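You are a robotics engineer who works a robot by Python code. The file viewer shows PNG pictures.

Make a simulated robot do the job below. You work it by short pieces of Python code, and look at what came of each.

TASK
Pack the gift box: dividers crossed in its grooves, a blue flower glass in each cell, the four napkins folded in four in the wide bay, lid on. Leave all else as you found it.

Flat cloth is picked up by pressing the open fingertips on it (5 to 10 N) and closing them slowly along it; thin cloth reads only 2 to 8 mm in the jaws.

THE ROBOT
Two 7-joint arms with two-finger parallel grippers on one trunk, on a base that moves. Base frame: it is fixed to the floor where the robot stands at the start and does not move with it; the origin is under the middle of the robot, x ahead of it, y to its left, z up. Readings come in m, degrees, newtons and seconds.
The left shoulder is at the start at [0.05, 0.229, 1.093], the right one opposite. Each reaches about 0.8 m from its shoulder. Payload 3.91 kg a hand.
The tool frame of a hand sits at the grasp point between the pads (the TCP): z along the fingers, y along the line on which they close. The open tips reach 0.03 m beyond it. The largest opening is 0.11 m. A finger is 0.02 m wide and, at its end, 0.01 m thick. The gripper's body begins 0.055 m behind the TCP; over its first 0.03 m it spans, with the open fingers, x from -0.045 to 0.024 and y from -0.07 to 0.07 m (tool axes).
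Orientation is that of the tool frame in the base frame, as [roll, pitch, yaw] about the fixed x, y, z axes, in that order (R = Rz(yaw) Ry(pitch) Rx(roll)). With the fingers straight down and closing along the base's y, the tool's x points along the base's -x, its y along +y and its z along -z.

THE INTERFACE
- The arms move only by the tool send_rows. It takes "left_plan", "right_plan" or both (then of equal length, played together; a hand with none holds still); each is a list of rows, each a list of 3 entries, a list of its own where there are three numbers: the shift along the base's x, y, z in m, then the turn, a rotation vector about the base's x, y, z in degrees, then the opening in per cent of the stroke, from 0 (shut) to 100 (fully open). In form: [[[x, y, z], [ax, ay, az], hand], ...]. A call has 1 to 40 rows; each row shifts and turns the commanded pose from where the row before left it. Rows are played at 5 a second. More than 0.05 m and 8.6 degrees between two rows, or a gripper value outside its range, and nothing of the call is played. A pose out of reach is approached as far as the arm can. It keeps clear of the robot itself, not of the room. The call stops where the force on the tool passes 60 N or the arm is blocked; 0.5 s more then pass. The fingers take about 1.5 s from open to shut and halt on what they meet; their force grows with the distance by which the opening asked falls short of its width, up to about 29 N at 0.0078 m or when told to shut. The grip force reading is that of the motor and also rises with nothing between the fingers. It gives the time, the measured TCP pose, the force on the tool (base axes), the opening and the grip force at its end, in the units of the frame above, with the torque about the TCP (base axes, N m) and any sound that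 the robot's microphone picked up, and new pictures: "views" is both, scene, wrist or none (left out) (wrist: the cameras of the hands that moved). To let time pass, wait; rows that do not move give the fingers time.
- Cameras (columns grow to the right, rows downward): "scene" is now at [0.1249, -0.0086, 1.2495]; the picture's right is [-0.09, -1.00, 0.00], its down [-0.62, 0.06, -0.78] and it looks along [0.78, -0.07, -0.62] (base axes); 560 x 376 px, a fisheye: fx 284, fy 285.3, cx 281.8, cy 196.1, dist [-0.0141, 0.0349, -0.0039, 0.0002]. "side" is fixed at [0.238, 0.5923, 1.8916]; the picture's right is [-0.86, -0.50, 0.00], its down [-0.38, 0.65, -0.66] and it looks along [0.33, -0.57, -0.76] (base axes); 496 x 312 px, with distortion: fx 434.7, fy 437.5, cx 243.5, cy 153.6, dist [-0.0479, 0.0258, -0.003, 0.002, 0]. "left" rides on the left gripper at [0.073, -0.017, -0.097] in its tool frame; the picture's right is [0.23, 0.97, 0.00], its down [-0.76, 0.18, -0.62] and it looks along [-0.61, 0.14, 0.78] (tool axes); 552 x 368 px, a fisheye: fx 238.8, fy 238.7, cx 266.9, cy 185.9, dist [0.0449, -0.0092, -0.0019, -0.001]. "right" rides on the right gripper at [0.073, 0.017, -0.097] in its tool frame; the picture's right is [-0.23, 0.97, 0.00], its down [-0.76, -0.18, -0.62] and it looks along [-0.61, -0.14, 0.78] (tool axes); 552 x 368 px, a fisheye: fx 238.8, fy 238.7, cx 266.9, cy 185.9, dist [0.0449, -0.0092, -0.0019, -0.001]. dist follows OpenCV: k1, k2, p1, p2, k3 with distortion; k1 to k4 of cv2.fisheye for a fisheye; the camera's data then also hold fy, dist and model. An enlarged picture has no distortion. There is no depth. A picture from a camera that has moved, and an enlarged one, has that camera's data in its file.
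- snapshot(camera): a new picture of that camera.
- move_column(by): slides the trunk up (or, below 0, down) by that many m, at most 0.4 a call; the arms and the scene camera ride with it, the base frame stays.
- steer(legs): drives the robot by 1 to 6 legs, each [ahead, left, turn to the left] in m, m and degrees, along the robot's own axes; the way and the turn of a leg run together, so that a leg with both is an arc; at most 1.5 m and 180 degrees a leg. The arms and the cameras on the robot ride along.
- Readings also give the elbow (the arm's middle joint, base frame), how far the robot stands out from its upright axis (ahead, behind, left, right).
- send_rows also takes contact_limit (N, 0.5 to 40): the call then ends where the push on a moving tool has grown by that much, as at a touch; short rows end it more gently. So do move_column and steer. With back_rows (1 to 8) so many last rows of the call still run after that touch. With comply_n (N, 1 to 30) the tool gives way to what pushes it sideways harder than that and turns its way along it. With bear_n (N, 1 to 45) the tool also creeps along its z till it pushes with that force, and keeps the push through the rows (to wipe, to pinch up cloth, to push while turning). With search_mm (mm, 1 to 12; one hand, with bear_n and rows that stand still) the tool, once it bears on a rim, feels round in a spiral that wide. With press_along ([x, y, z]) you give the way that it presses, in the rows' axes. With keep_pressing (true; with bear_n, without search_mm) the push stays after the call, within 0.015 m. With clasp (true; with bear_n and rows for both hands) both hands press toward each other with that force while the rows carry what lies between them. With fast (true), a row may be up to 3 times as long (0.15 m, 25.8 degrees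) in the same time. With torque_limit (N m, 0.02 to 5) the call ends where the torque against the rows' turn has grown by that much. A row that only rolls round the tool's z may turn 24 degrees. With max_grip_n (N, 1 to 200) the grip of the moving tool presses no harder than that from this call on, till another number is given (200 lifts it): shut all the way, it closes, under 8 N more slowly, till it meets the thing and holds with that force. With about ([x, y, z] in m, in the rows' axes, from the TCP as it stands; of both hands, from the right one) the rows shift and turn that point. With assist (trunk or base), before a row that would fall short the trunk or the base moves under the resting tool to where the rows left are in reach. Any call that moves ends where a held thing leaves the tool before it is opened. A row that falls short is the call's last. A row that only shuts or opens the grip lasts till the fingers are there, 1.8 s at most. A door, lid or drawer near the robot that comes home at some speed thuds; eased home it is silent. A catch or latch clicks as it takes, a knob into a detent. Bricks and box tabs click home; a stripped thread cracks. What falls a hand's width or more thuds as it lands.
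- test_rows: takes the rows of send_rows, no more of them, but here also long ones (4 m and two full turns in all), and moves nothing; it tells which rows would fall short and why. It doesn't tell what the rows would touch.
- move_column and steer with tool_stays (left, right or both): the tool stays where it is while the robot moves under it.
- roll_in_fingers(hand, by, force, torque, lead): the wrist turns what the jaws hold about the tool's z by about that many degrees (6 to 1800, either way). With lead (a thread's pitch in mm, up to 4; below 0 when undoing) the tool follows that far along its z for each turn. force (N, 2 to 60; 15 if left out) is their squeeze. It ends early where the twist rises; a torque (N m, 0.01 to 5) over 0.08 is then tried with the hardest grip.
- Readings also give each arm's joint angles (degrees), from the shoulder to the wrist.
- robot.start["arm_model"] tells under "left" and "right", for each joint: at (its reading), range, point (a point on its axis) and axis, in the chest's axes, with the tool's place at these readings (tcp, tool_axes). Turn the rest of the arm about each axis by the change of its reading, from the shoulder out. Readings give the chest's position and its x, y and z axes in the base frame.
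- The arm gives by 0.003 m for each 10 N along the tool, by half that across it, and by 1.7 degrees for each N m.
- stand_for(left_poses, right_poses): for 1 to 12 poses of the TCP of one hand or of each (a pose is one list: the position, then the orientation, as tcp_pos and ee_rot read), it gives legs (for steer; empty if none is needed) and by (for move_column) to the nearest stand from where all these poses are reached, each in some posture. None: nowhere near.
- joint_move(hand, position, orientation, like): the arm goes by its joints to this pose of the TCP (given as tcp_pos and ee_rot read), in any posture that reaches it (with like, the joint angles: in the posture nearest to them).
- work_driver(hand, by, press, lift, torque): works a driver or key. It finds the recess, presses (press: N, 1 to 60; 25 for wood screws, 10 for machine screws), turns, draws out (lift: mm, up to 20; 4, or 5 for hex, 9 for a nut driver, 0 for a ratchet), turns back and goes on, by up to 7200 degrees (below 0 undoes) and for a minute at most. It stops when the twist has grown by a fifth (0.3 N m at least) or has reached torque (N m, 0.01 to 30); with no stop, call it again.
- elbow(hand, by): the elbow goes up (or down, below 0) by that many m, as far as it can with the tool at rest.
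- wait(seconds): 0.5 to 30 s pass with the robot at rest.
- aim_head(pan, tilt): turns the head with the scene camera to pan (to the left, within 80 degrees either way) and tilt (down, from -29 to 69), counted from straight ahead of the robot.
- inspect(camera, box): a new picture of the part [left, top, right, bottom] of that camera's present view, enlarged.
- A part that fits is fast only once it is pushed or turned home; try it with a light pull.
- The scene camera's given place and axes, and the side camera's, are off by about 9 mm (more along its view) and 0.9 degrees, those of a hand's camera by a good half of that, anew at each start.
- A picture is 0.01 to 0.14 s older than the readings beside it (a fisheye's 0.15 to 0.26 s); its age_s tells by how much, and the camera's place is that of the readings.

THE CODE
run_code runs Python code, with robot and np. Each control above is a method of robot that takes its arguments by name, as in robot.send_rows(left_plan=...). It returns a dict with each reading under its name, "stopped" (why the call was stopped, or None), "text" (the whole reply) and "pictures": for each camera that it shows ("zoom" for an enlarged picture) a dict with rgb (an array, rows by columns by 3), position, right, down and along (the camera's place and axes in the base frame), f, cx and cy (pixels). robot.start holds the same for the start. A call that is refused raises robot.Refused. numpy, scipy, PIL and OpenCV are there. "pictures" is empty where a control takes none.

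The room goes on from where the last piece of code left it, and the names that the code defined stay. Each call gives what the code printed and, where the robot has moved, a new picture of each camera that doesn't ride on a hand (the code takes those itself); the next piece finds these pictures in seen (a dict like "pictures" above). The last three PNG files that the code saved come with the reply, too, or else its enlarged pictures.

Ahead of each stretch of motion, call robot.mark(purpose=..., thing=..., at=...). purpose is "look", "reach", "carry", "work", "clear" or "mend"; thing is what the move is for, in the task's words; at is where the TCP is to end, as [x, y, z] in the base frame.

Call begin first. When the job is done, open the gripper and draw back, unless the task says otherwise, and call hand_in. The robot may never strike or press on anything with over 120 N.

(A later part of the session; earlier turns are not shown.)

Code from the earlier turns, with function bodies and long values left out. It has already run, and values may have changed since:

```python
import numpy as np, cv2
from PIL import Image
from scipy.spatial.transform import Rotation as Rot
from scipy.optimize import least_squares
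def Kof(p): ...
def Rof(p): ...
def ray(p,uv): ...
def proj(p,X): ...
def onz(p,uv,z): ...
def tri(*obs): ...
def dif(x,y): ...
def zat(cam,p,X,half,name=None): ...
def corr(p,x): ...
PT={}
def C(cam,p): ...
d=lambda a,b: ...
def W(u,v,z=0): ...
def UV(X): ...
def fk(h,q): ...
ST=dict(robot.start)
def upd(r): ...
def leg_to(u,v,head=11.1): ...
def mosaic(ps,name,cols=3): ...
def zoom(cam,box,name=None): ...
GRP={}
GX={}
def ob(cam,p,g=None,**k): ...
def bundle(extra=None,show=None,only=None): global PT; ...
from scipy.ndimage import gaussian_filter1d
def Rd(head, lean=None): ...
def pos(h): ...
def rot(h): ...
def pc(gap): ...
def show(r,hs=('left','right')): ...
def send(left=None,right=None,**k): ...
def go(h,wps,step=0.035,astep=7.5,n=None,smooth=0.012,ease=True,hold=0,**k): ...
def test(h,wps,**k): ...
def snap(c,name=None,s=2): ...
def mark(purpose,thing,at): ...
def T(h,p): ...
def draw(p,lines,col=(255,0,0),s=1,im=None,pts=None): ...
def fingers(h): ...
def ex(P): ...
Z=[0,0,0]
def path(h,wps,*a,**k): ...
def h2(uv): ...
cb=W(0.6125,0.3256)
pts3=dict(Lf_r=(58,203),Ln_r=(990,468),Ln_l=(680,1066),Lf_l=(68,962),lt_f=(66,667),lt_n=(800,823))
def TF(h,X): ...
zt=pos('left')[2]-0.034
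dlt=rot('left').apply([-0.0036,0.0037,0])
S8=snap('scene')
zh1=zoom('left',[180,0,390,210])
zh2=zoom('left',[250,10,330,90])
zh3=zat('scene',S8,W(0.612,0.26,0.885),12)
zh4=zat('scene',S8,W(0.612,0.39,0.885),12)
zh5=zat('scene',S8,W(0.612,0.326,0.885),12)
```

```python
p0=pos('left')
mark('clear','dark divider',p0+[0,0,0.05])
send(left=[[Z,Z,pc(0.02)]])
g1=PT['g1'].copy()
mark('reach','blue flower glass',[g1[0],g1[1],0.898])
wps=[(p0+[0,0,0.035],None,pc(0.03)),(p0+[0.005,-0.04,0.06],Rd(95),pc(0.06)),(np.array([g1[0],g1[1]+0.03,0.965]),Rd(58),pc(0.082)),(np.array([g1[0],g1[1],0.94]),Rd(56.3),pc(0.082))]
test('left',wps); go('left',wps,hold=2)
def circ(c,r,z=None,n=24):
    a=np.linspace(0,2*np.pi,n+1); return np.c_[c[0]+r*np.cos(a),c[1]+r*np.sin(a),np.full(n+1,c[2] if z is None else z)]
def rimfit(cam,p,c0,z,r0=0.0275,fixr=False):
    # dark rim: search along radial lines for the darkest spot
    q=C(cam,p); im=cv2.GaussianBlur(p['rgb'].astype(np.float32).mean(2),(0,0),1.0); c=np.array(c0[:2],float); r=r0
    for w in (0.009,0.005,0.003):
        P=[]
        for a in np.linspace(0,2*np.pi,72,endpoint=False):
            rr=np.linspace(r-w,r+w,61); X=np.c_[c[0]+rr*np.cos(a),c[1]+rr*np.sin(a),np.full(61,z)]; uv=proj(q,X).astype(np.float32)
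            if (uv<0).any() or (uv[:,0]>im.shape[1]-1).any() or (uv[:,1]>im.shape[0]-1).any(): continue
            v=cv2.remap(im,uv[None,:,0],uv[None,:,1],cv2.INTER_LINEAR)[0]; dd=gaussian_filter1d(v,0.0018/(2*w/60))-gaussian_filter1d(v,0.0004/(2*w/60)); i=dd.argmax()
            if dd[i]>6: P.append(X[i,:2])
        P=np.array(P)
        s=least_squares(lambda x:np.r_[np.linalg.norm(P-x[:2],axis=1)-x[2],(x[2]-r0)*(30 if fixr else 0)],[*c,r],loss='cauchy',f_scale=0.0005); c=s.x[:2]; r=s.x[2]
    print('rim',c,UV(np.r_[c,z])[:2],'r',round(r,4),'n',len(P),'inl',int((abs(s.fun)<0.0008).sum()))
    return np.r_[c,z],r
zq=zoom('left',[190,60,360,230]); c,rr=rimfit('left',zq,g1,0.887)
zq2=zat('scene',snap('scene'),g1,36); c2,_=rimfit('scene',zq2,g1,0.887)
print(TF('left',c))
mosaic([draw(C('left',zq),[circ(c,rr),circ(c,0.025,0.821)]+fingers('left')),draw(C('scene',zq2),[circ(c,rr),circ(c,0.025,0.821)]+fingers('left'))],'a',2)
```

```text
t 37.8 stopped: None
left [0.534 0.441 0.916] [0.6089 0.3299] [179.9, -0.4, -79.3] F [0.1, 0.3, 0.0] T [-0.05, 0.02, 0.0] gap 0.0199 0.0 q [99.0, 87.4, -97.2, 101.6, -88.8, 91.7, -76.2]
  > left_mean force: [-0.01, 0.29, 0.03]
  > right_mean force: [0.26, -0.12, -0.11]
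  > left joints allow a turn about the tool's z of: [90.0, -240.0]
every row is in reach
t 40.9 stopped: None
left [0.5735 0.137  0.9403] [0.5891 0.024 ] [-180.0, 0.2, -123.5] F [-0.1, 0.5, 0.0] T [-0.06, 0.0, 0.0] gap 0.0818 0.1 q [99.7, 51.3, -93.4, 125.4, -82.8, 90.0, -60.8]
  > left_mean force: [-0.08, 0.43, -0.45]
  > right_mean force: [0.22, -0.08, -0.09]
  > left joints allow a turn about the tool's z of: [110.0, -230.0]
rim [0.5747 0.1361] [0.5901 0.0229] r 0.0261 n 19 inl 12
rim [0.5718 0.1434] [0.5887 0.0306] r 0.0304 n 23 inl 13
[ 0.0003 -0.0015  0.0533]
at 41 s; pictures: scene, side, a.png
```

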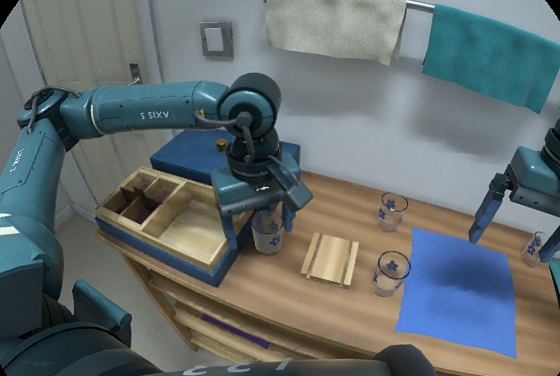

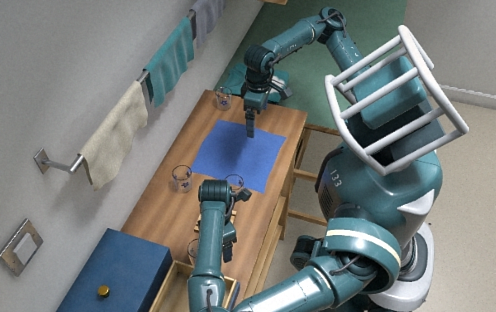

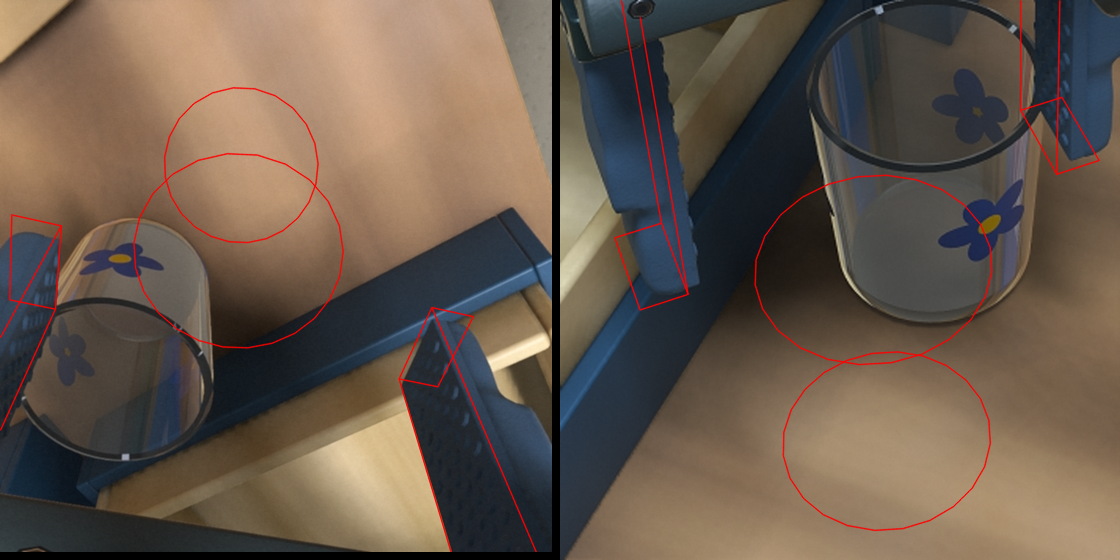

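```python
X,e=tri((C('left',zq),(118,378)),(C('scene',zq2),(365,85))); print(X,UV(X),e)
zq=zoom('left',[170,110,300,240]); c,rr=rimfit('left',zq,X,0.887)
S9=snap('scene'); zq2=zat('scene',S9,X-[0,0,0.02],36); c2,_=rimfit('scene',zq2,X,0.887)
print(TF('left',c))
zq3=zoom('scene',[80,110,560,376])
mosaic([draw(C('left',zq),[circ(c,rr),circ(c,0.025,0.821)]+fingers('left')),draw(C('scene',zq2),[circ(c,rr),circ(c,0.025,0.821)]+fingers('left')),draw(C('scene',zq3),[circ(PT['g2'],0.028),circ(PT['g3'],0.028)],pts=np.array([PT[k] for k in ['b_nr','b_nl','b_fr','n_nl','n_nr','n_fl','n_fr','knob']]))],'a',3)
```

```text
[0.61   0.1466 0.9071] [0.6268 0.0265 0.9071] [0.0, 0.0]
rim [0.6154 0.1501] [0.6328 0.0288] r 0.0218 n 25 inl 13
rim [0.6179 0.1415] [0.6335 0.0199] r 0.0242 n 57 inl 30
[-0.0339 -0.0277  0.0534]
at 41 s; pictures: a.png
```

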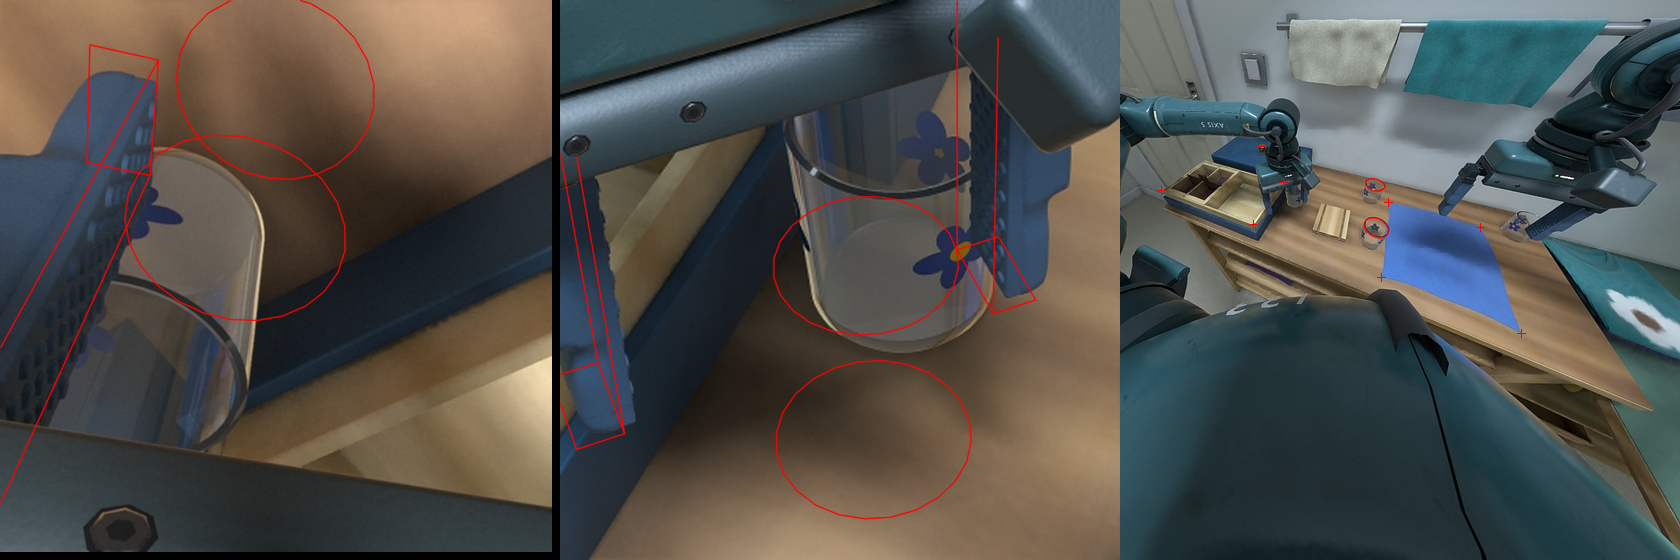

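```python
r=upd(robot.wait(seconds=1.0)); show(r,['left'])
L9=snap('left','a'); S9=snap('scene'); zq2=zoom('scene',[230,170,320,260]); zq4=zoom('side',[160,210,250,290]); zq=zoom('left',[160,110,300,250])
mosaic([zq,zq2,zq4],'b')
```

```text
t 42.4 stopped: None
left [0.5736 0.1374 0.9404] [0.5893 0.0244] [-180.0, 0.2, -123.5] F [0.0, 0.4, 0.0] T [-0.05, 0.01, 0.0] gap 0.0818 0.0 q [99.7, 51.4, -93.4, 125.4, -82.8, 90.0, -60.8]
  > left_mean force: [-0.04, 0.47, -0.07]
  > right_mean force: [0.2, -0.09, -0.08]
at 42 s; pictures: scene, side, a.png, b.png
```

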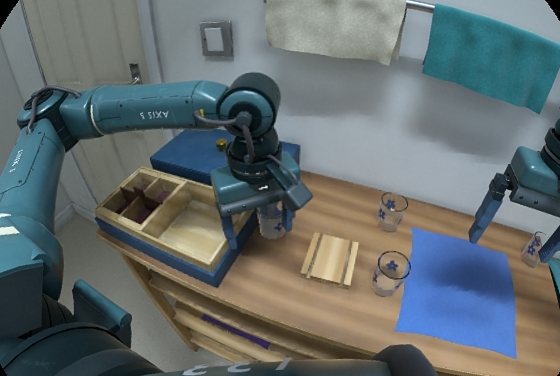

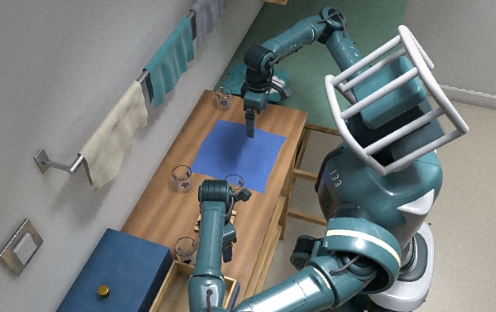

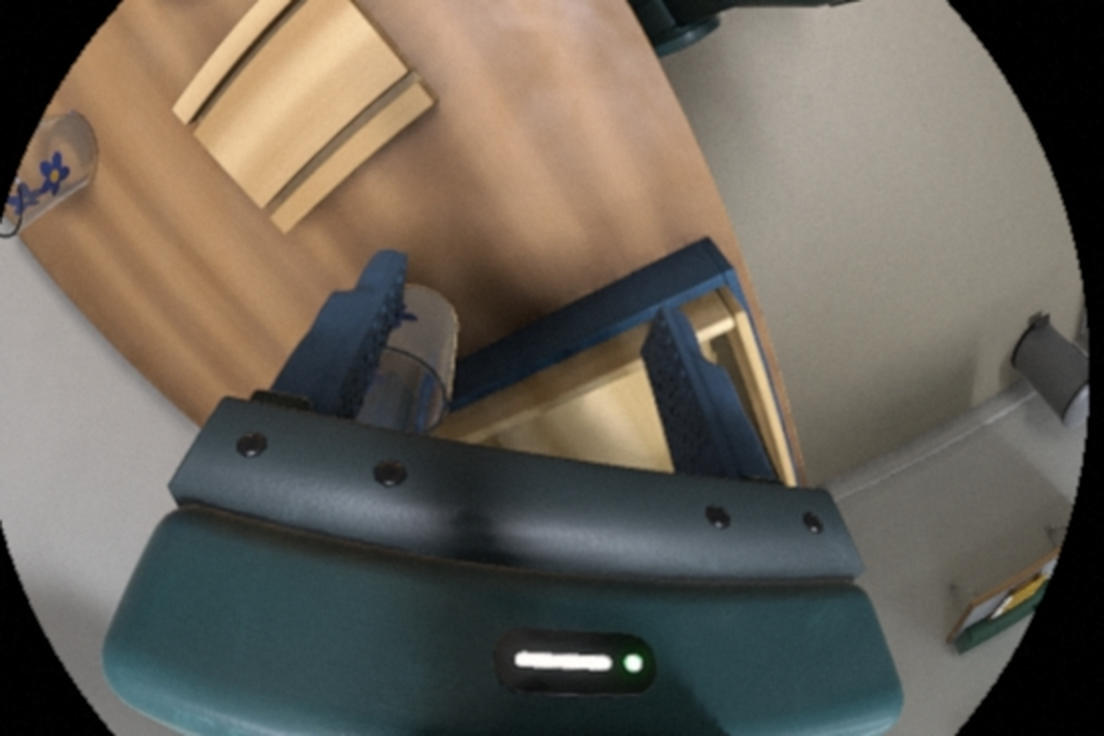

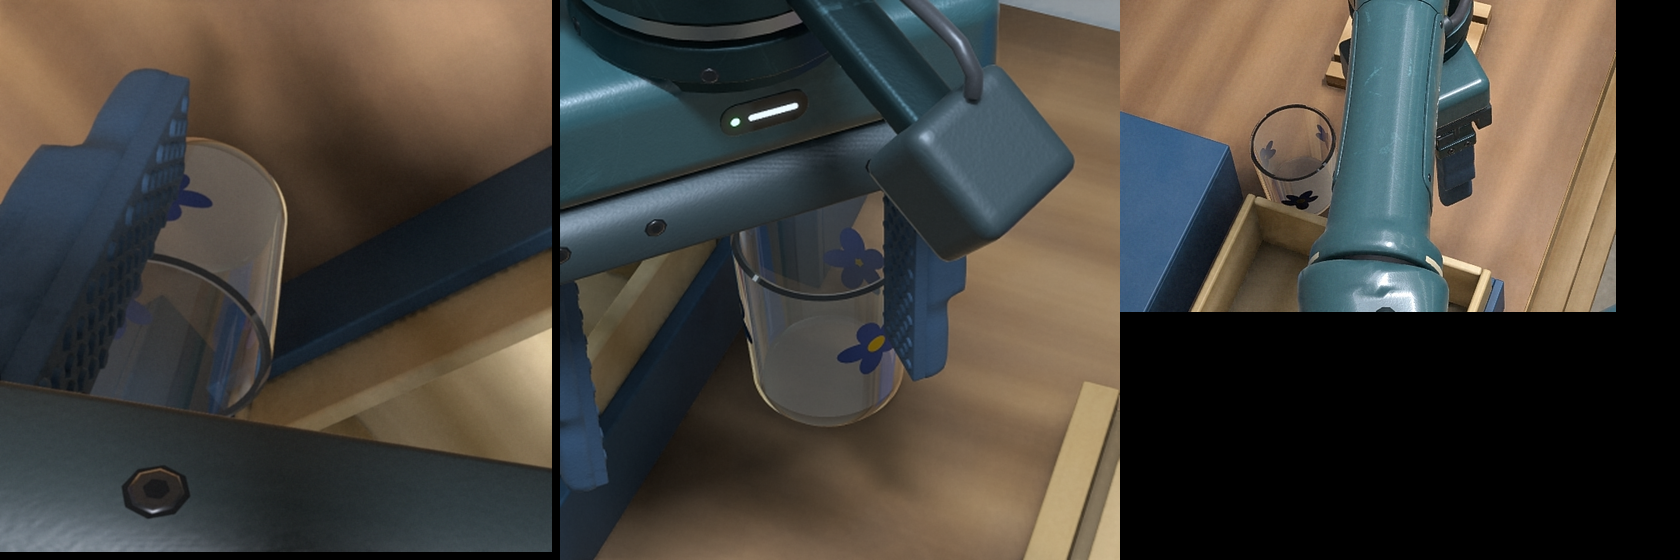

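```python
def Cs(p):  # side camera, with the start group's correction
    q=C('side',p); g=GX['s0']; c=GRP['s0'][2]; R=Rot.from_rotvec(g[:3]); q=dict(q)
    q['position']=R.apply(q['position']-c)+c+g[3:]
    for k in('right','down','along'): q[k]=R.apply(q[k])
    return q
X=onz(Cs(zq4),(173,142),0.887); print(X,UV(X))
c2,rr=rimfit('scene',zq2,X,0.887,fixr=True); c,rr=rimfit('left',zq,X,0.887,fixr=True)
zq5=zat('scene',S9,PT['g2'],30); cg2,r2=rimfit('scene',zq5,PT['g2'],0.887)
zq6=zat('scene',S9,PT['g3'],30); cg3,r3=rimfit('scene',zq6,PT['g3'],0.887)
mosaic([draw(C('left',zq),[circ(X,0.0275),circ(X,0.025,0.821)]),draw(C('scene',zq2),[circ(X,0.0275),circ(X,0.025,0.821)]),draw(C('scene',zq5),[circ(cg2,r2),circ(cg2,0.025,0.821)]),draw(C('scene',zq6),[circ(cg3,r3),circ(cg3,0.025,0.821)])],'a',2)
```

```text
[0.6588 0.1744 0.887 ] [0.68   0.0443 0.887 ]
rim [0.6596 0.172 ] [0.6804 0.0418] r 0.0275 n 36 inl 27
rim [0.6572 0.1744] [0.6785 0.0446] r 0.0275 n 32 inl 27
rim [ 0.6591 -0.07  ] [ 0.6333 -0.1956] r 0.0274 n 72 inl 73
rim [ 0.8101 -0.0235] [ 0.7905 -0.179 ] r 0.0275 n 72 inl 70
at 42 s; pictures: a.png
```

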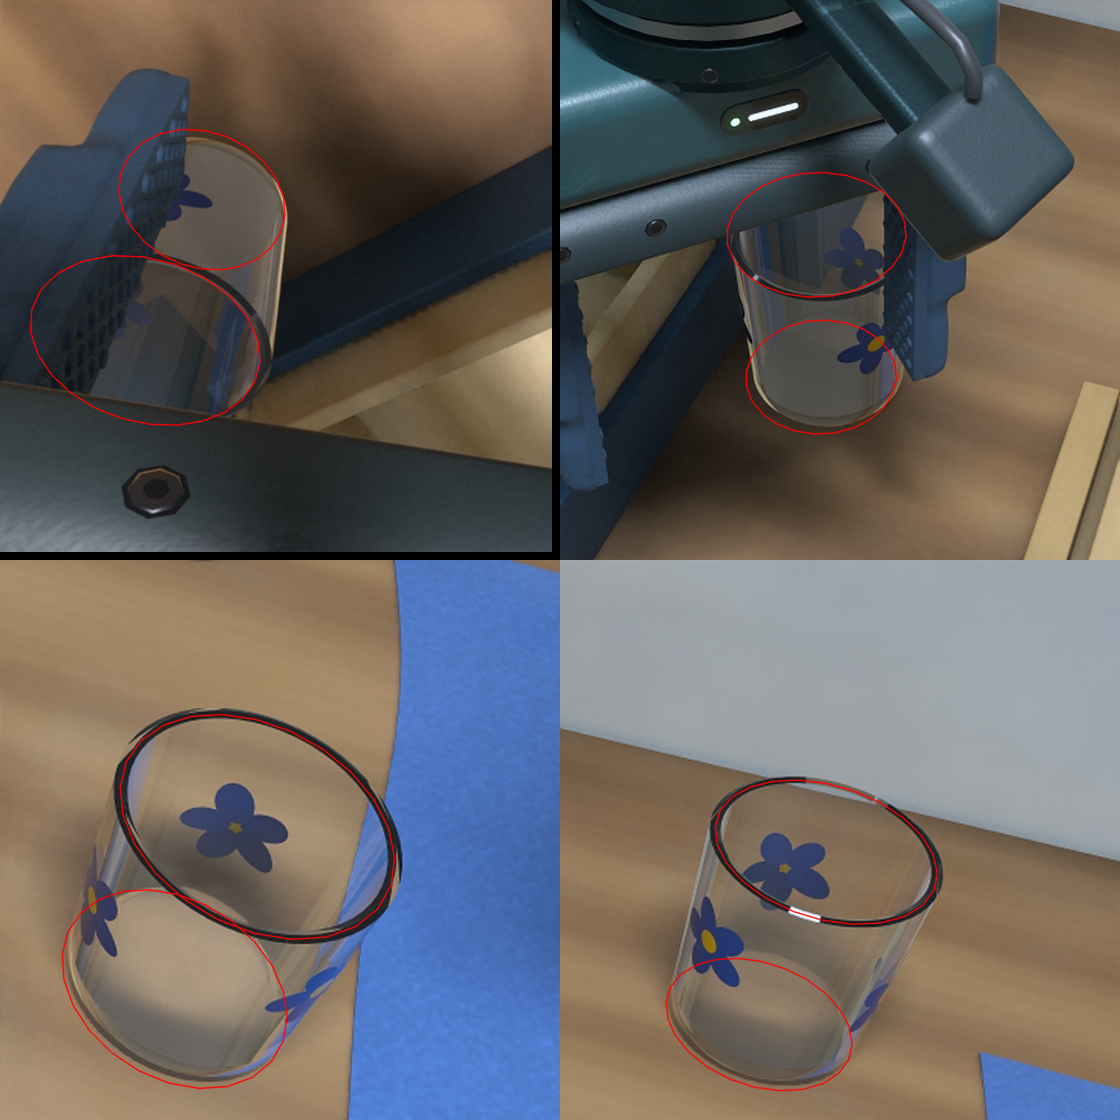

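```python
g1=np.array([0.658,0.1738,0.887])
mark('reach','blue flower glass',[g1[0],g1[1],0.898])
go('left',[(np.array([g1[0],g1[1],0.935]),Rd(90),pc(0.078))],hold=2)
def lookglass(h,g,z=0.887):
    p=snap(h); uv=proj(C(h,p),g); q=zoom(h,[uv[0]-75,uv[1]-75,uv[0]+75,uv[1]+75]); c,rr=rimfit(h,q,g,z)
    print('in tool',TF(h,c)); Image.fromarray(draw(C(h,q),[circ(c,rr),circ(c,0.026,z-0.064)]+fingers(h))).save('a.png'); return c
c=lookglass('left',g1)
```

```text
t 44.1 stopped: None
left [0.6578 0.1738 0.9352] [0.679  0.0439] [179.8, 0.1, -89.7] F [-0.2, 0.3, -0.1] T [-0.05, -0.02, -0.01] gap 0.0788 0.0 q [97.7, 46.7, -94.2, 105.2, -84.4, 90.2, -42.5]
  > left_mean force: [-0.08, 0.63, -0.1]
  > right_mean force: [0.21, -0.09, -0.04]
  > left joints allow a turn about the tool's z of: [130.0, -210.0]
rim [0.6563 0.1746] [0.6776 0.0449] r 0.0269 n 70 inl 65
in tool [-0.0007  0.0013  0.0482]
at 44 s; pictures: scene, side, a.png
```

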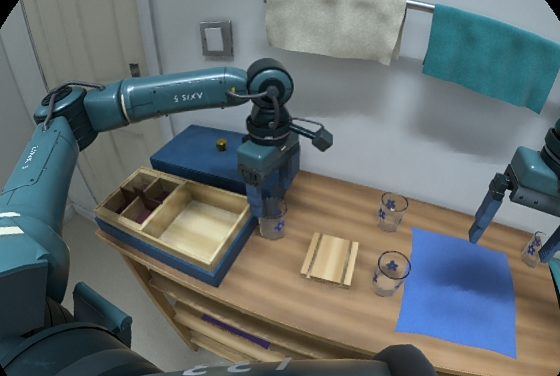

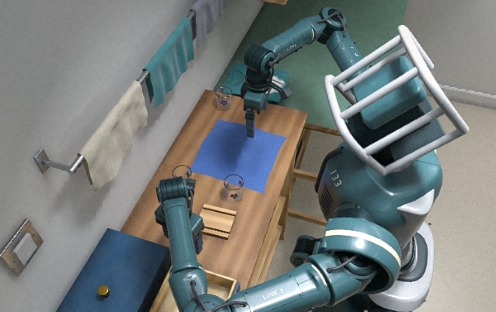

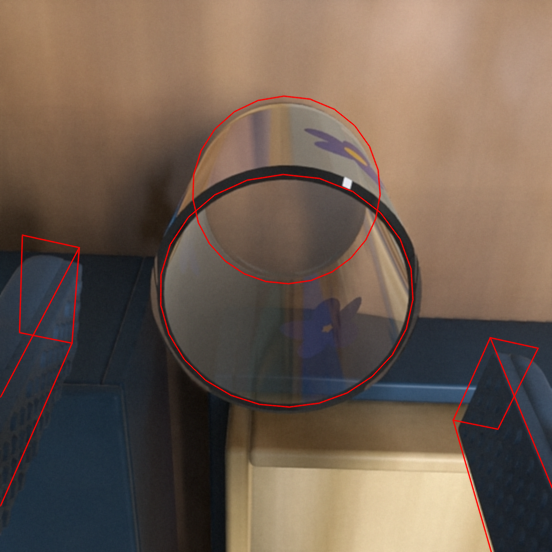

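```python
def grabglass(h,c,head,zg=0.898):
    go(h,[(np.array([c[0],c[1],zg]),Rd(head),pc(0.072))],step=0.02)
    return send(**{h:[[Z,Z,0]]},max_grip_n=15)
grabglass('left',c+[0.0005,-0.0005,0],90)
assert 0.05<ST['left_finger_gap']<0.06
p0=pos('left'); cell=W(0.645,0.3623)
mark('carry','blue flower glass',cell+[0,0,0.92])
wps=[p0+[0,0,0.06],(p0+[-0.003,0.015,0.10]),(cell+[0.005,-0.03,0.998],Rd(56.3)),(cell+[0,0,0.985],Rd(56.3)),(cell+[0,0,0.968],Rd(56.3))]
test('left',wps); go('left',wps,hold=2)
BX=np.array([0.611,0.328])
def cellsq(cu,cv,z=0.8803,a=0.032): return np.array([W(cu+i*a,cv+j*a,z) for i,j in [(-1,-1),(-1,1),(1,1),(1,-1),(-1,-1)]])
def lookcell(h,cu,cv):
    q=zoom(h,[170,30,370,230]); g=T(h,[0,0,0.011]); c,rr=rimfit(h,q,g,g[2]); print('glass in tool',TF(h,c))
    q2=zat('scene',snap('scene'),W(cu,cv,0.9),36)
    L=[circ(c,rr),circ(c,0.0255,c[2]-0.064),cellsq(cu,cv)]
    im=draw(C(h,q),L,s=2); Image.fromarray(im).save('a.png'); mosaic([draw(C('scene',q2),L),q2],'b',2); return q
q=lookcell('left',0.645,0.3623)
```

```text
t 45.0 stopped: None
left [0.6567 0.1736 0.897 ] [0.6778 0.0439] [-179.6, 0.1, -90.1] F [-0.1, 0.4, -0.1] T [-0.06, -0.01, -0.01] gap 0.0718 0.0 q [95.2, 47.0, -97.8, 106.3, -88.0, 84.9, -42.2]
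  > left joints allow a turn about the tool's z of: [130.0, -210.0]
t 45.9 stopped: None
left [0.6568 0.1734 0.8972] [0.6779 0.0437] [-179.6, 0.0, -90.1] F [0.0, 0.4, 0.1] T [-0.04, 0.0, 0.0] gap 0.0572 12.9 q [95.3, 47.0, -97.8, 106.3, -88.0, 85.0, -42.2]
  > left_mean force: [-0.01, 0.34, 0.12]
  > right_mean force: [0.2, -0.1, -0.17]
  > left joints allow a turn about the tool's z of: [130.0, -210.0]
every row is in reach
t 49.4 stopped: None
left [0.5633 0.4806 0.9678] [0.6453 0.3632] [179.9, -0.3, -123.7] F [-0.1, 0.2, -0.9] T [-0.03, -0.01, 0.0] gap 0.0571 13.9 q [99.5, 80.3, -89.5, 87.0, -88.7, 100.1, -128.0]
  > left_mean force: [-0.04, 0.54, -0.93]
  > right_mean force: [0.24, -0.16, -0.04]
  > left joints allow a turn about the tool's z of: [40.0, -300.0]
rim [0.5634 0.4823] [0.6457 0.3648] r 0.0271 n 72 inl 66
glass in tool [-0.0015  0.0009  0.011 ]
at 49 s; pictures: scene, side, a.png, b.png
```

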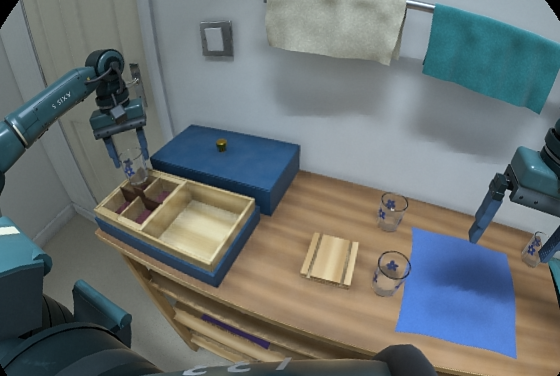

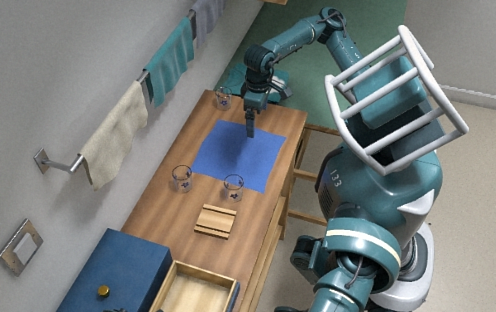

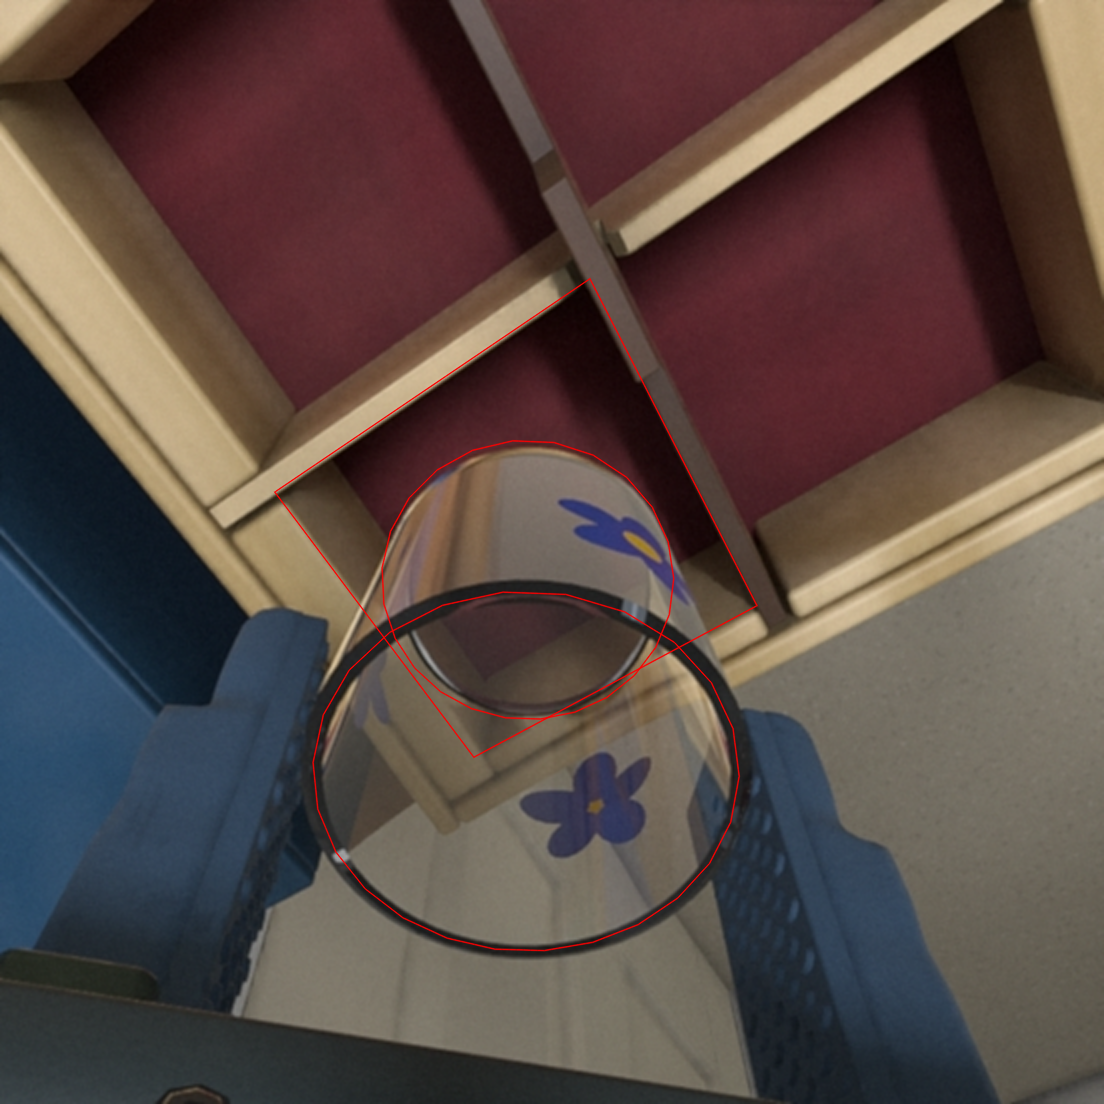

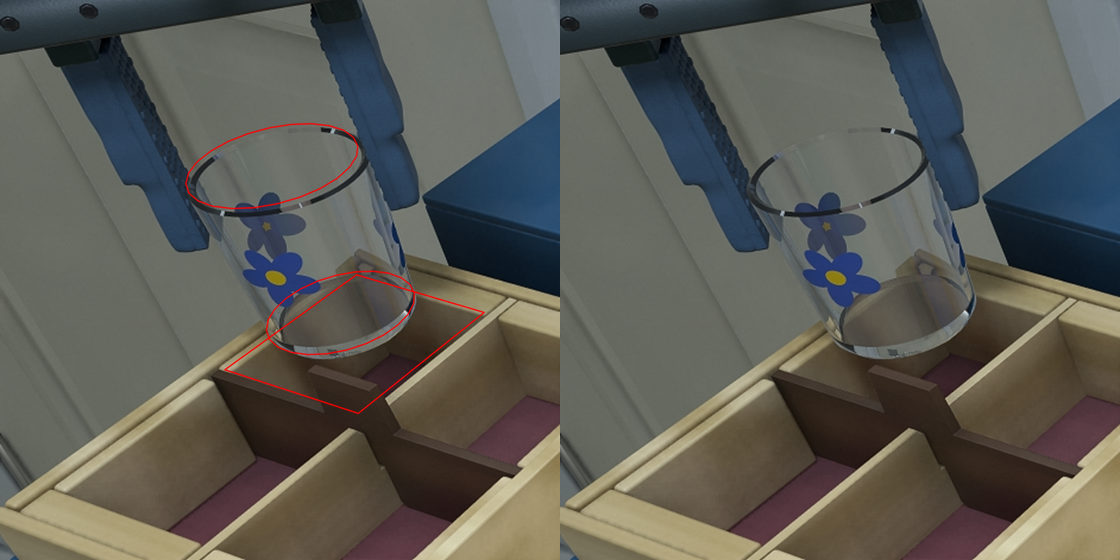

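```python
def lowerglass(h,du,dv,zend=0.912):
    p0=pos(h); dz=p0[2]-zend; n=int(np.ceil((dz-0.004)/0.005))
    rows=[[list(map(float,W(du,dv,-0.004))),Z,0]]+[[[0,0,-float((dz-0.004)/n)],Z,0]]*n
    return send(**{h:rows},contact_limit=3.5)
r=lowerglass('left',-0.0007,-0.0025)
q2=zat('scene',snap('scene'),W(0.612,0.326,0.89),40,'a')
```

```text
t 52.4 stopped: stopped in row 12 (left hand): the force on the tool changed by as much as was asked; the commanded pose now lies on the row's line, as far along as the tool got
left [0.5632 0.4776 0.9194] [0.6446 0.3602] [179.9, -0.3, -123.7] F [-0.5, 0.6, 0.8] T [-0.05, -0.02, 0.01] gap 0.0571 14.6 q [93.7, 81.4, -91.5, 88.9, -89.3, 92.4, -127.3]
  > left joints allow a turn about the tool's z of: [40.0, -300.0]
at 52 s; pictures: scene, side, a.png
```

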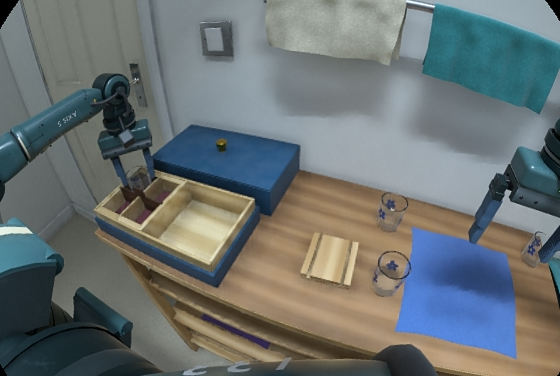

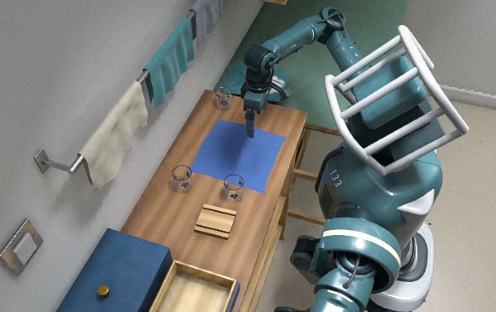

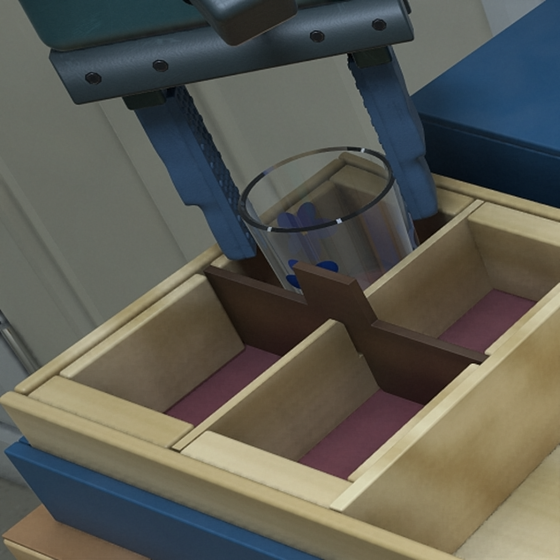

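```python
def release_to_glass(h,g,head):
    p0=pos(h); mark('clear','blue flower glass',p0+[0,0,0.045])
    send(**{h:[[Z,Z,pc(0.068)]]})
    mark('reach','blue flower glass',[g[0],g[1],0.898]); dd=np.array([g[0]-p0[0],g[1]-p0[1],0]); dd/=np.linalg.norm(dd)
    wps=[(p0+[0,0,0.035],None,pc(0.068)),(p0+dd*0.03+[0,0,0.06],None,pc(0.08)),(np.array([g[0],g[1],0.97])-dd*0.04,Rd(head)),(np.array([g[0],g[1],0.935]),Rd(head))]
    t=robot.test_rows(**{h+'_plan':path(h,wps)})['text']; print(t); assert t.startswith('every row is in reach')
    go(h,wps,hold=2); return lookglass(h,np.array([g[0],g[1],0.887]))
c=release_to_glass('left',[0.6575,-0.0693],65)
```

```text
t 53.0 stopped: None
left [0.5633 0.4775 0.9193] [0.6447 0.3601] [179.9, -0.3, -123.7] F [-0.2, 0.5, 0.0] T [-0.08, -0.03, 0.0] gap 0.0681 0.2 q [93.7, 81.4, -91.5, 88.9, -89.3, 92.4, -127.3]
  > left_mean force: [-0.26, 0.55, 0.21]
  > right_mean force: [0.23, 0.13, -0.2]
  > left joints allow a turn about the tool's z of: [40.0, -300.0]
every row is in reach
t 57.8 stopped: None
left [ 0.6584 -0.0665  0.9412] [ 0.6333 -0.192 ] [-176.5, -4.7, -116.0] F [-4.3, 20.1, 10.8] T [-3.45, -0.41, -0.57] gap 0.0801 0.0 q [94.0, 12.5, -88.0, 97.0, -85.1, 86.5, -42.3]
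  > left_mean force: [-4.21, 21.05, 11.67]
  > right_mean force: [4.79, -20.51, -11.82]
  > left joints allow a turn about the tool's z of: [130.0, -250.0]
rim [ 0.6557 -0.0697] [ 0.63   -0.1946] r 0.0267 n 72 inl 73
in tool [-0.0004  0.0044  0.0542]
at 58 s; pictures: scene, side, a.png
```

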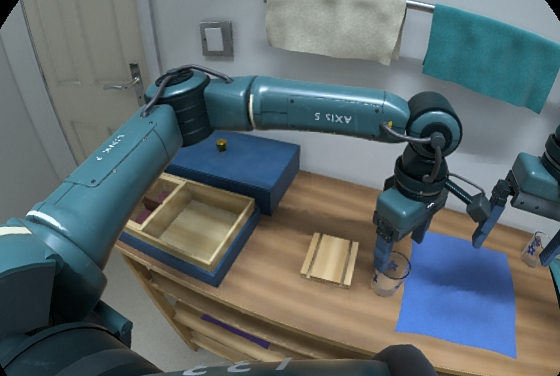

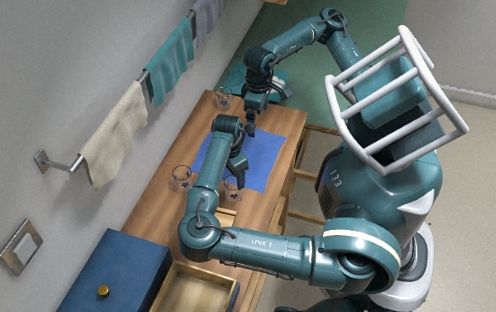

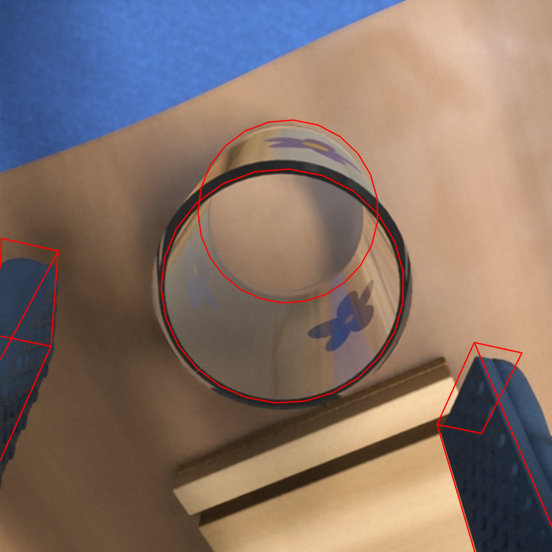

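```python
tgt=W(0.62,-0.50,1.03)
mark('mend','right hand, clear of the left',tgt)
test('right',[tgt])
r=go('right',[tgt],hold=2); show(r,['left'])
c=lookglass('left',np.array([0.6575,-0.0693,0.887]))
```

```text
every row is in reach
t 59.6 stopped: None
right [ 0.7034 -0.3652  1.0355] [ 0.6199 -0.4938] [-180.0, 0.2, -169.1] F [0.4, 0.0, -0.3] T [0.0, 0.04, 0.02] gap 0.11 0.1 q [114.7, 71.1, -94.3, 110.5, -75.6, 104.9, -138.8]
  > left_mean force: [-0.01, 0.43, 0.0]
  > right_mean force: [0.58, 0.0, -0.26]
  > right joints allow a turn about the tool's z of: [310.0, -30.0]
t 59.6 stopped: None
left [ 0.6567 -0.0693  0.9349] [ 0.6311 -0.1944] [-179.9, 0.1, -115.2] F [-0.1, 0.4, 0.0] T [-0.06, -0.01, 0.0] gap 0.0801 0.1 q [95.2, 8.5, -90.2, 94.2, -84.9, 90.2, -40.7]
  > left_mean force: [-0.01, 0.43, 0.0]
  > right_mean force: [0.58, 0.0, -0.26]
  > right joints allow a turn about the tool's z of: [310.0, -30.0]
rim [ 0.6556 -0.0684] [ 0.6302 -0.1933] r 0.0269 n 72 inl 72
in tool [-0.0003  0.0015  0.0479]
at 60 s; pictures: scene, side, a.png
```

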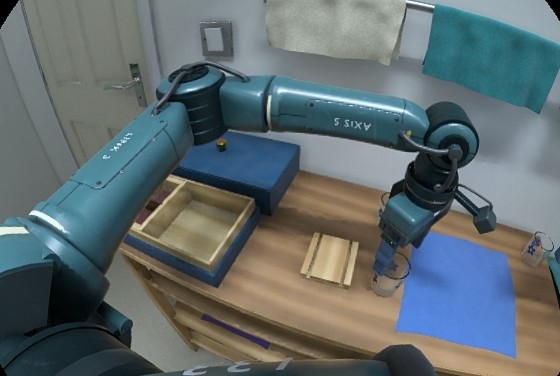

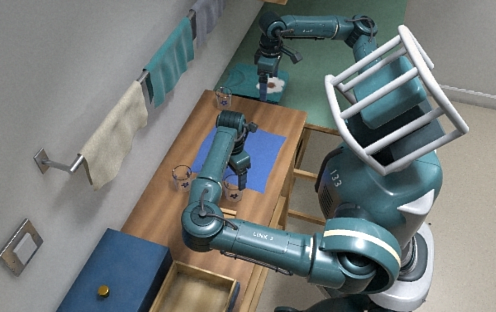

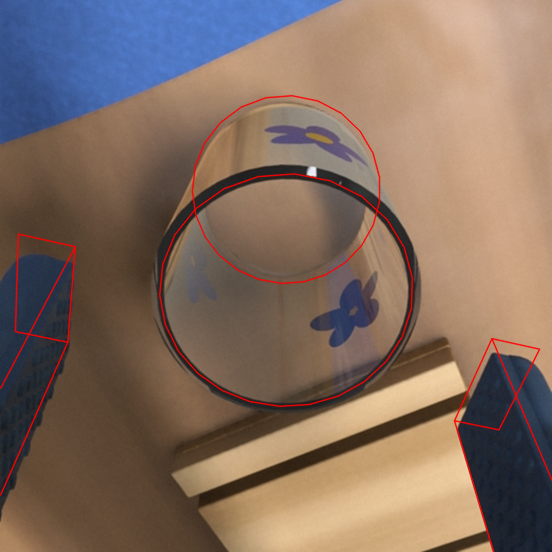

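```python
mark('reach','blue flower glass',[c[0],c[1],0.898])
grabglass('left',c-rot('left').apply([0.001,0.001,0]),65)
assert 0.05<ST['left_finger_gap']<0.06
def carryglass(h,cu,cv,head,R=None,zc=0.998,dz=0):
    p0=pos(h); cell=W(cu,cv); R=Rd(head) if R is None else R; dd=cell-p0; dd[2]=0; dd/=np.linalg.norm(dd)
    mark('carry','blue flower glass',cell+[0,0,0.92])
    wps=[p0+[0,0,0.04],(p0+dd*0.04+[0,0,0.09]),(cell-dd*0.10+[0,0,zc+0.005],R),(cell-dd*0.015+[0,0,zc],R),(cell+[0,0,0.985],R),(cell+[0,0,0.968+dz],R)]
    t=robot.test_rows(**{h+'_plan':path(h,wps)})['text']; print(t); assert t.startswith('every row is in reach')
    go(h,wps,hold=2); return lookcell(h,cu,cv)
q=carryglass('left',0.5735,0.3622,146.3)
```

```text
t 60.5 stopped: None
left [ 0.6571 -0.0682  0.898 ] [ 0.6317 -0.1934] [-180.0, 0.1, -115.1] F [-0.1, 0.3, 0.0] T [-0.03, 0.0, -0.01] gap 0.0721 0.0 q [92.8, 8.6, -94.3, 94.5, -87.6, 86.0, -40.5]
  > left joints allow a turn about the tool's z of: [130.0, -210.0]
t 61.4 stopped: None
left [ 0.657  -0.0681  0.8979] [ 0.6316 -0.1933] [-180.0, 0.1, -115.1] F [0.0, 0.6, 0.1] T [-0.07, -0.03, -0.01] gap 0.0564 10.8 q [92.9, 8.6, -94.3, 94.6, -87.6, 86.0, -40.5]
  > left_mean force: [-0.11, 0.48, 0.05]
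  > right_mean force: [0.36, 0.04, -0.13]
  > left joints allow a turn about the tool's z of: [130.0, -210.0]
every row is in reach
t 66.5 stopped: None
left [0.4928 0.4654 0.9671] [0.5732 0.3618] [179.8, 0.1, -33.5] F [-0.3, 0.4, -0.5] T [-0.06, -0.03, 0.0] gap 0.0562 13.8 q [97.0, 93.4, -85.1, 102.0, -87.8, 101.9, -35.8]
  > left_mean force: [-0.28, 0.39, -0.95]
  > right_mean force: [0.27, -0.07, -0.23]
  > left joints allow a turn about the tool's z of: [130.0, -200.0]
rim [0.4924 0.464 ] [0.5725 0.3606] r 0.0273 n 70 inl 70
glass in tool [0.0004 0.0013 0.011 ]
at 67 s; pictures: scene, side, a.png, b.png
```

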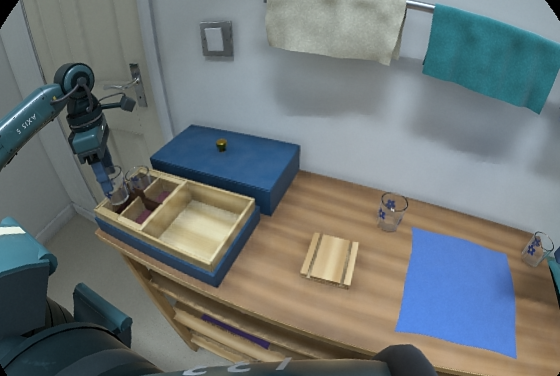

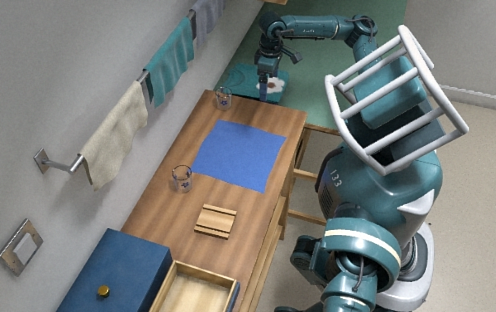

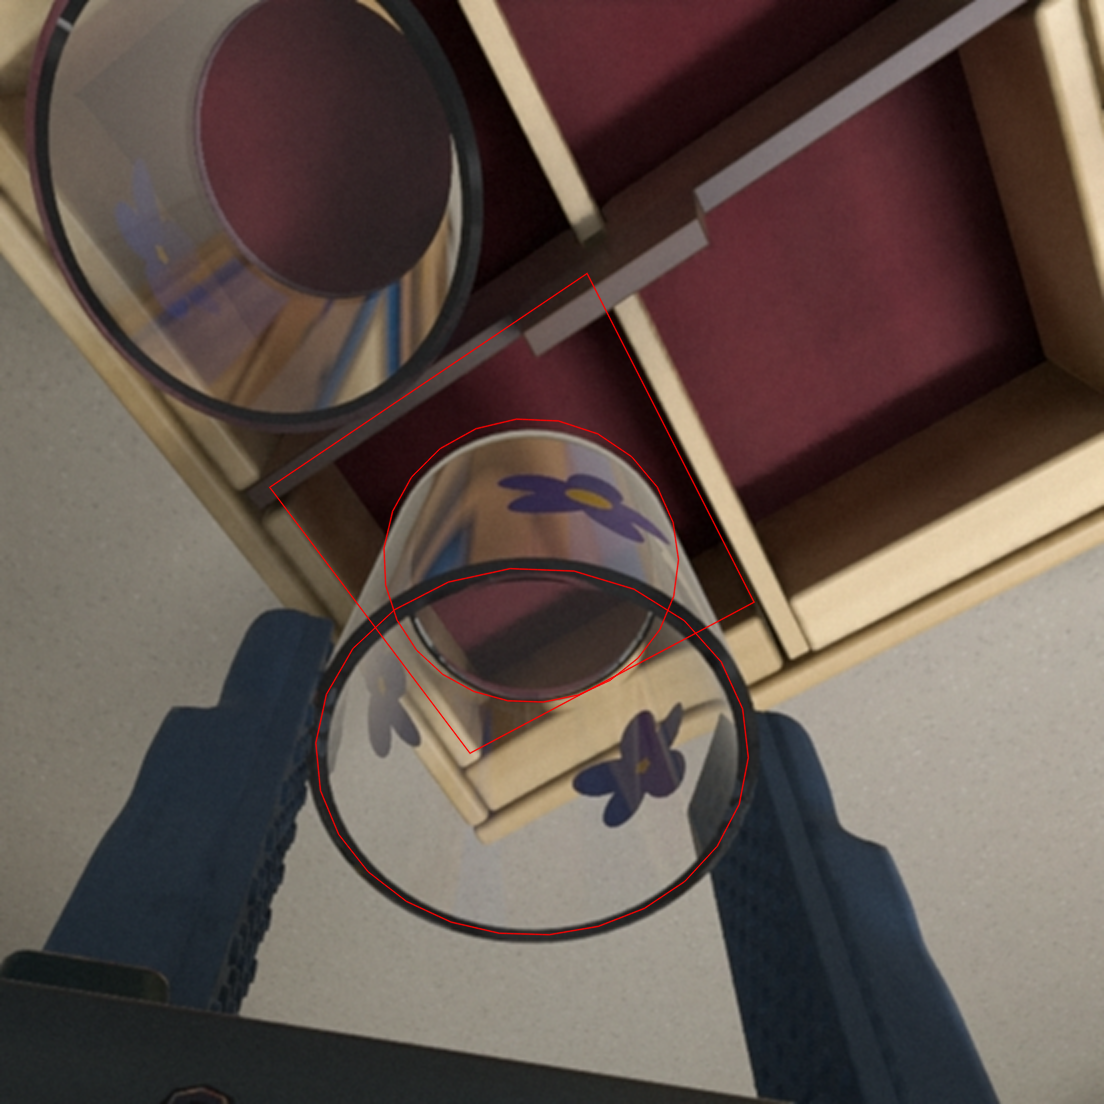

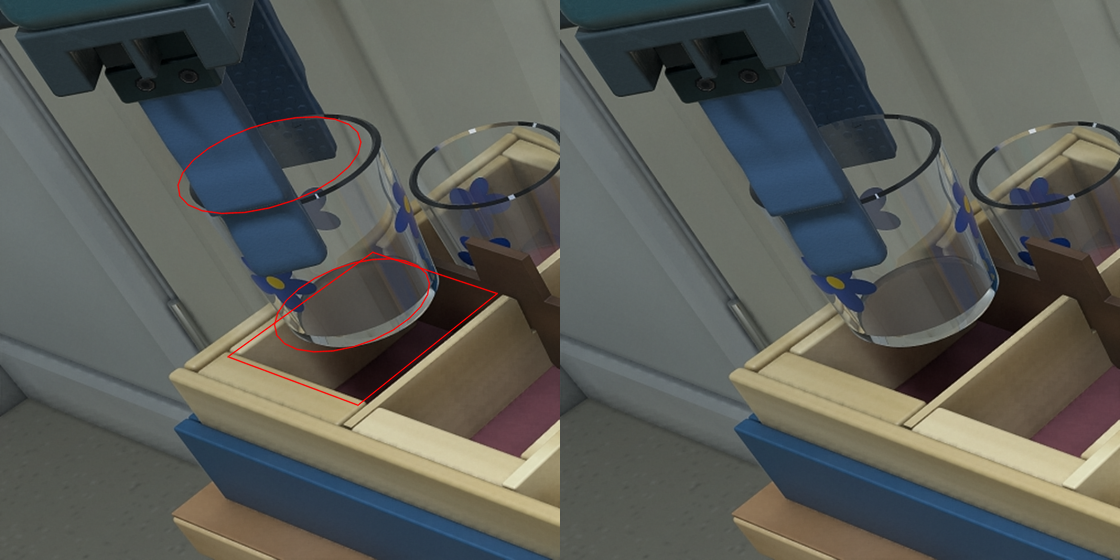

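```python
r=lowerglass('left',-0.0005,0.001)
assert abs(pos('left')[2]-0.9195)<0.003
def Rl(head,lean): return Rd(head)*Rot.from_euler('y',-lean,degrees=True)
h='left'; g3=np.array([0.8085,-0.0228,0.887]); R3=Rl(11.3,20)
def tcp_for(g,R): return np.array([g[0],g[1],0.878])-R.apply([0,0,0.02])
p0=pos(h); mark('clear','blue flower glass',p0+[0,0,0.045]); send(left=[[Z,Z,pc(0.068)]])
tg=tcp_for(g3,R3); mark('reach','blue flower glass',tg)
wps=[(p0+[0,0,0.035],None,pc(0.068)),(p0+W(0.005,-0.03,0.065),None,pc(0.08)),(W(0.72,-0.13,0.975),R3),(tg-R3.apply([0,0,0.045]),R3)]
test('left',wps)
```

```text
t 69.5 stopped: stopped in row 12 (left hand): the force on the tool changed by as much as was asked; the commanded pose now lies on the row's line, as far along as the tool got
left [0.4931 0.4666 0.9198] [0.5737 0.3629] [179.8, 0.1, -33.5] F [-0.3, 0.6, 0.8] T [-0.04, -0.05, 0.0] gap 0.0562 14.1 q [91.7, 94.6, -88.7, 102.9, -89.3, 93.1, -36.3]
  > left joints allow a turn about the tool's z of: [130.0, -200.0]
t 70.1 stopped: None
left [0.4931 0.4665 0.9197] [0.5737 0.3628] [179.8, 0.1, -33.5] F [-0.3, 0.4, 0.2] T [-0.05, -0.03, 0.0] gap 0.0682 0.3 q [91.7, 94.6, -88.7, 102.9, -89.4, 93.1, -36.3]
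  > left_mean force: [-0.27, 0.6, 0.32]
  > right_mean force: [0.5, -0.15, 0.04]
  > left joints allow a turn about the tool's z of: [130.0, -200.0]
every row is in reach
at 70 s; pictures: scene, side
```

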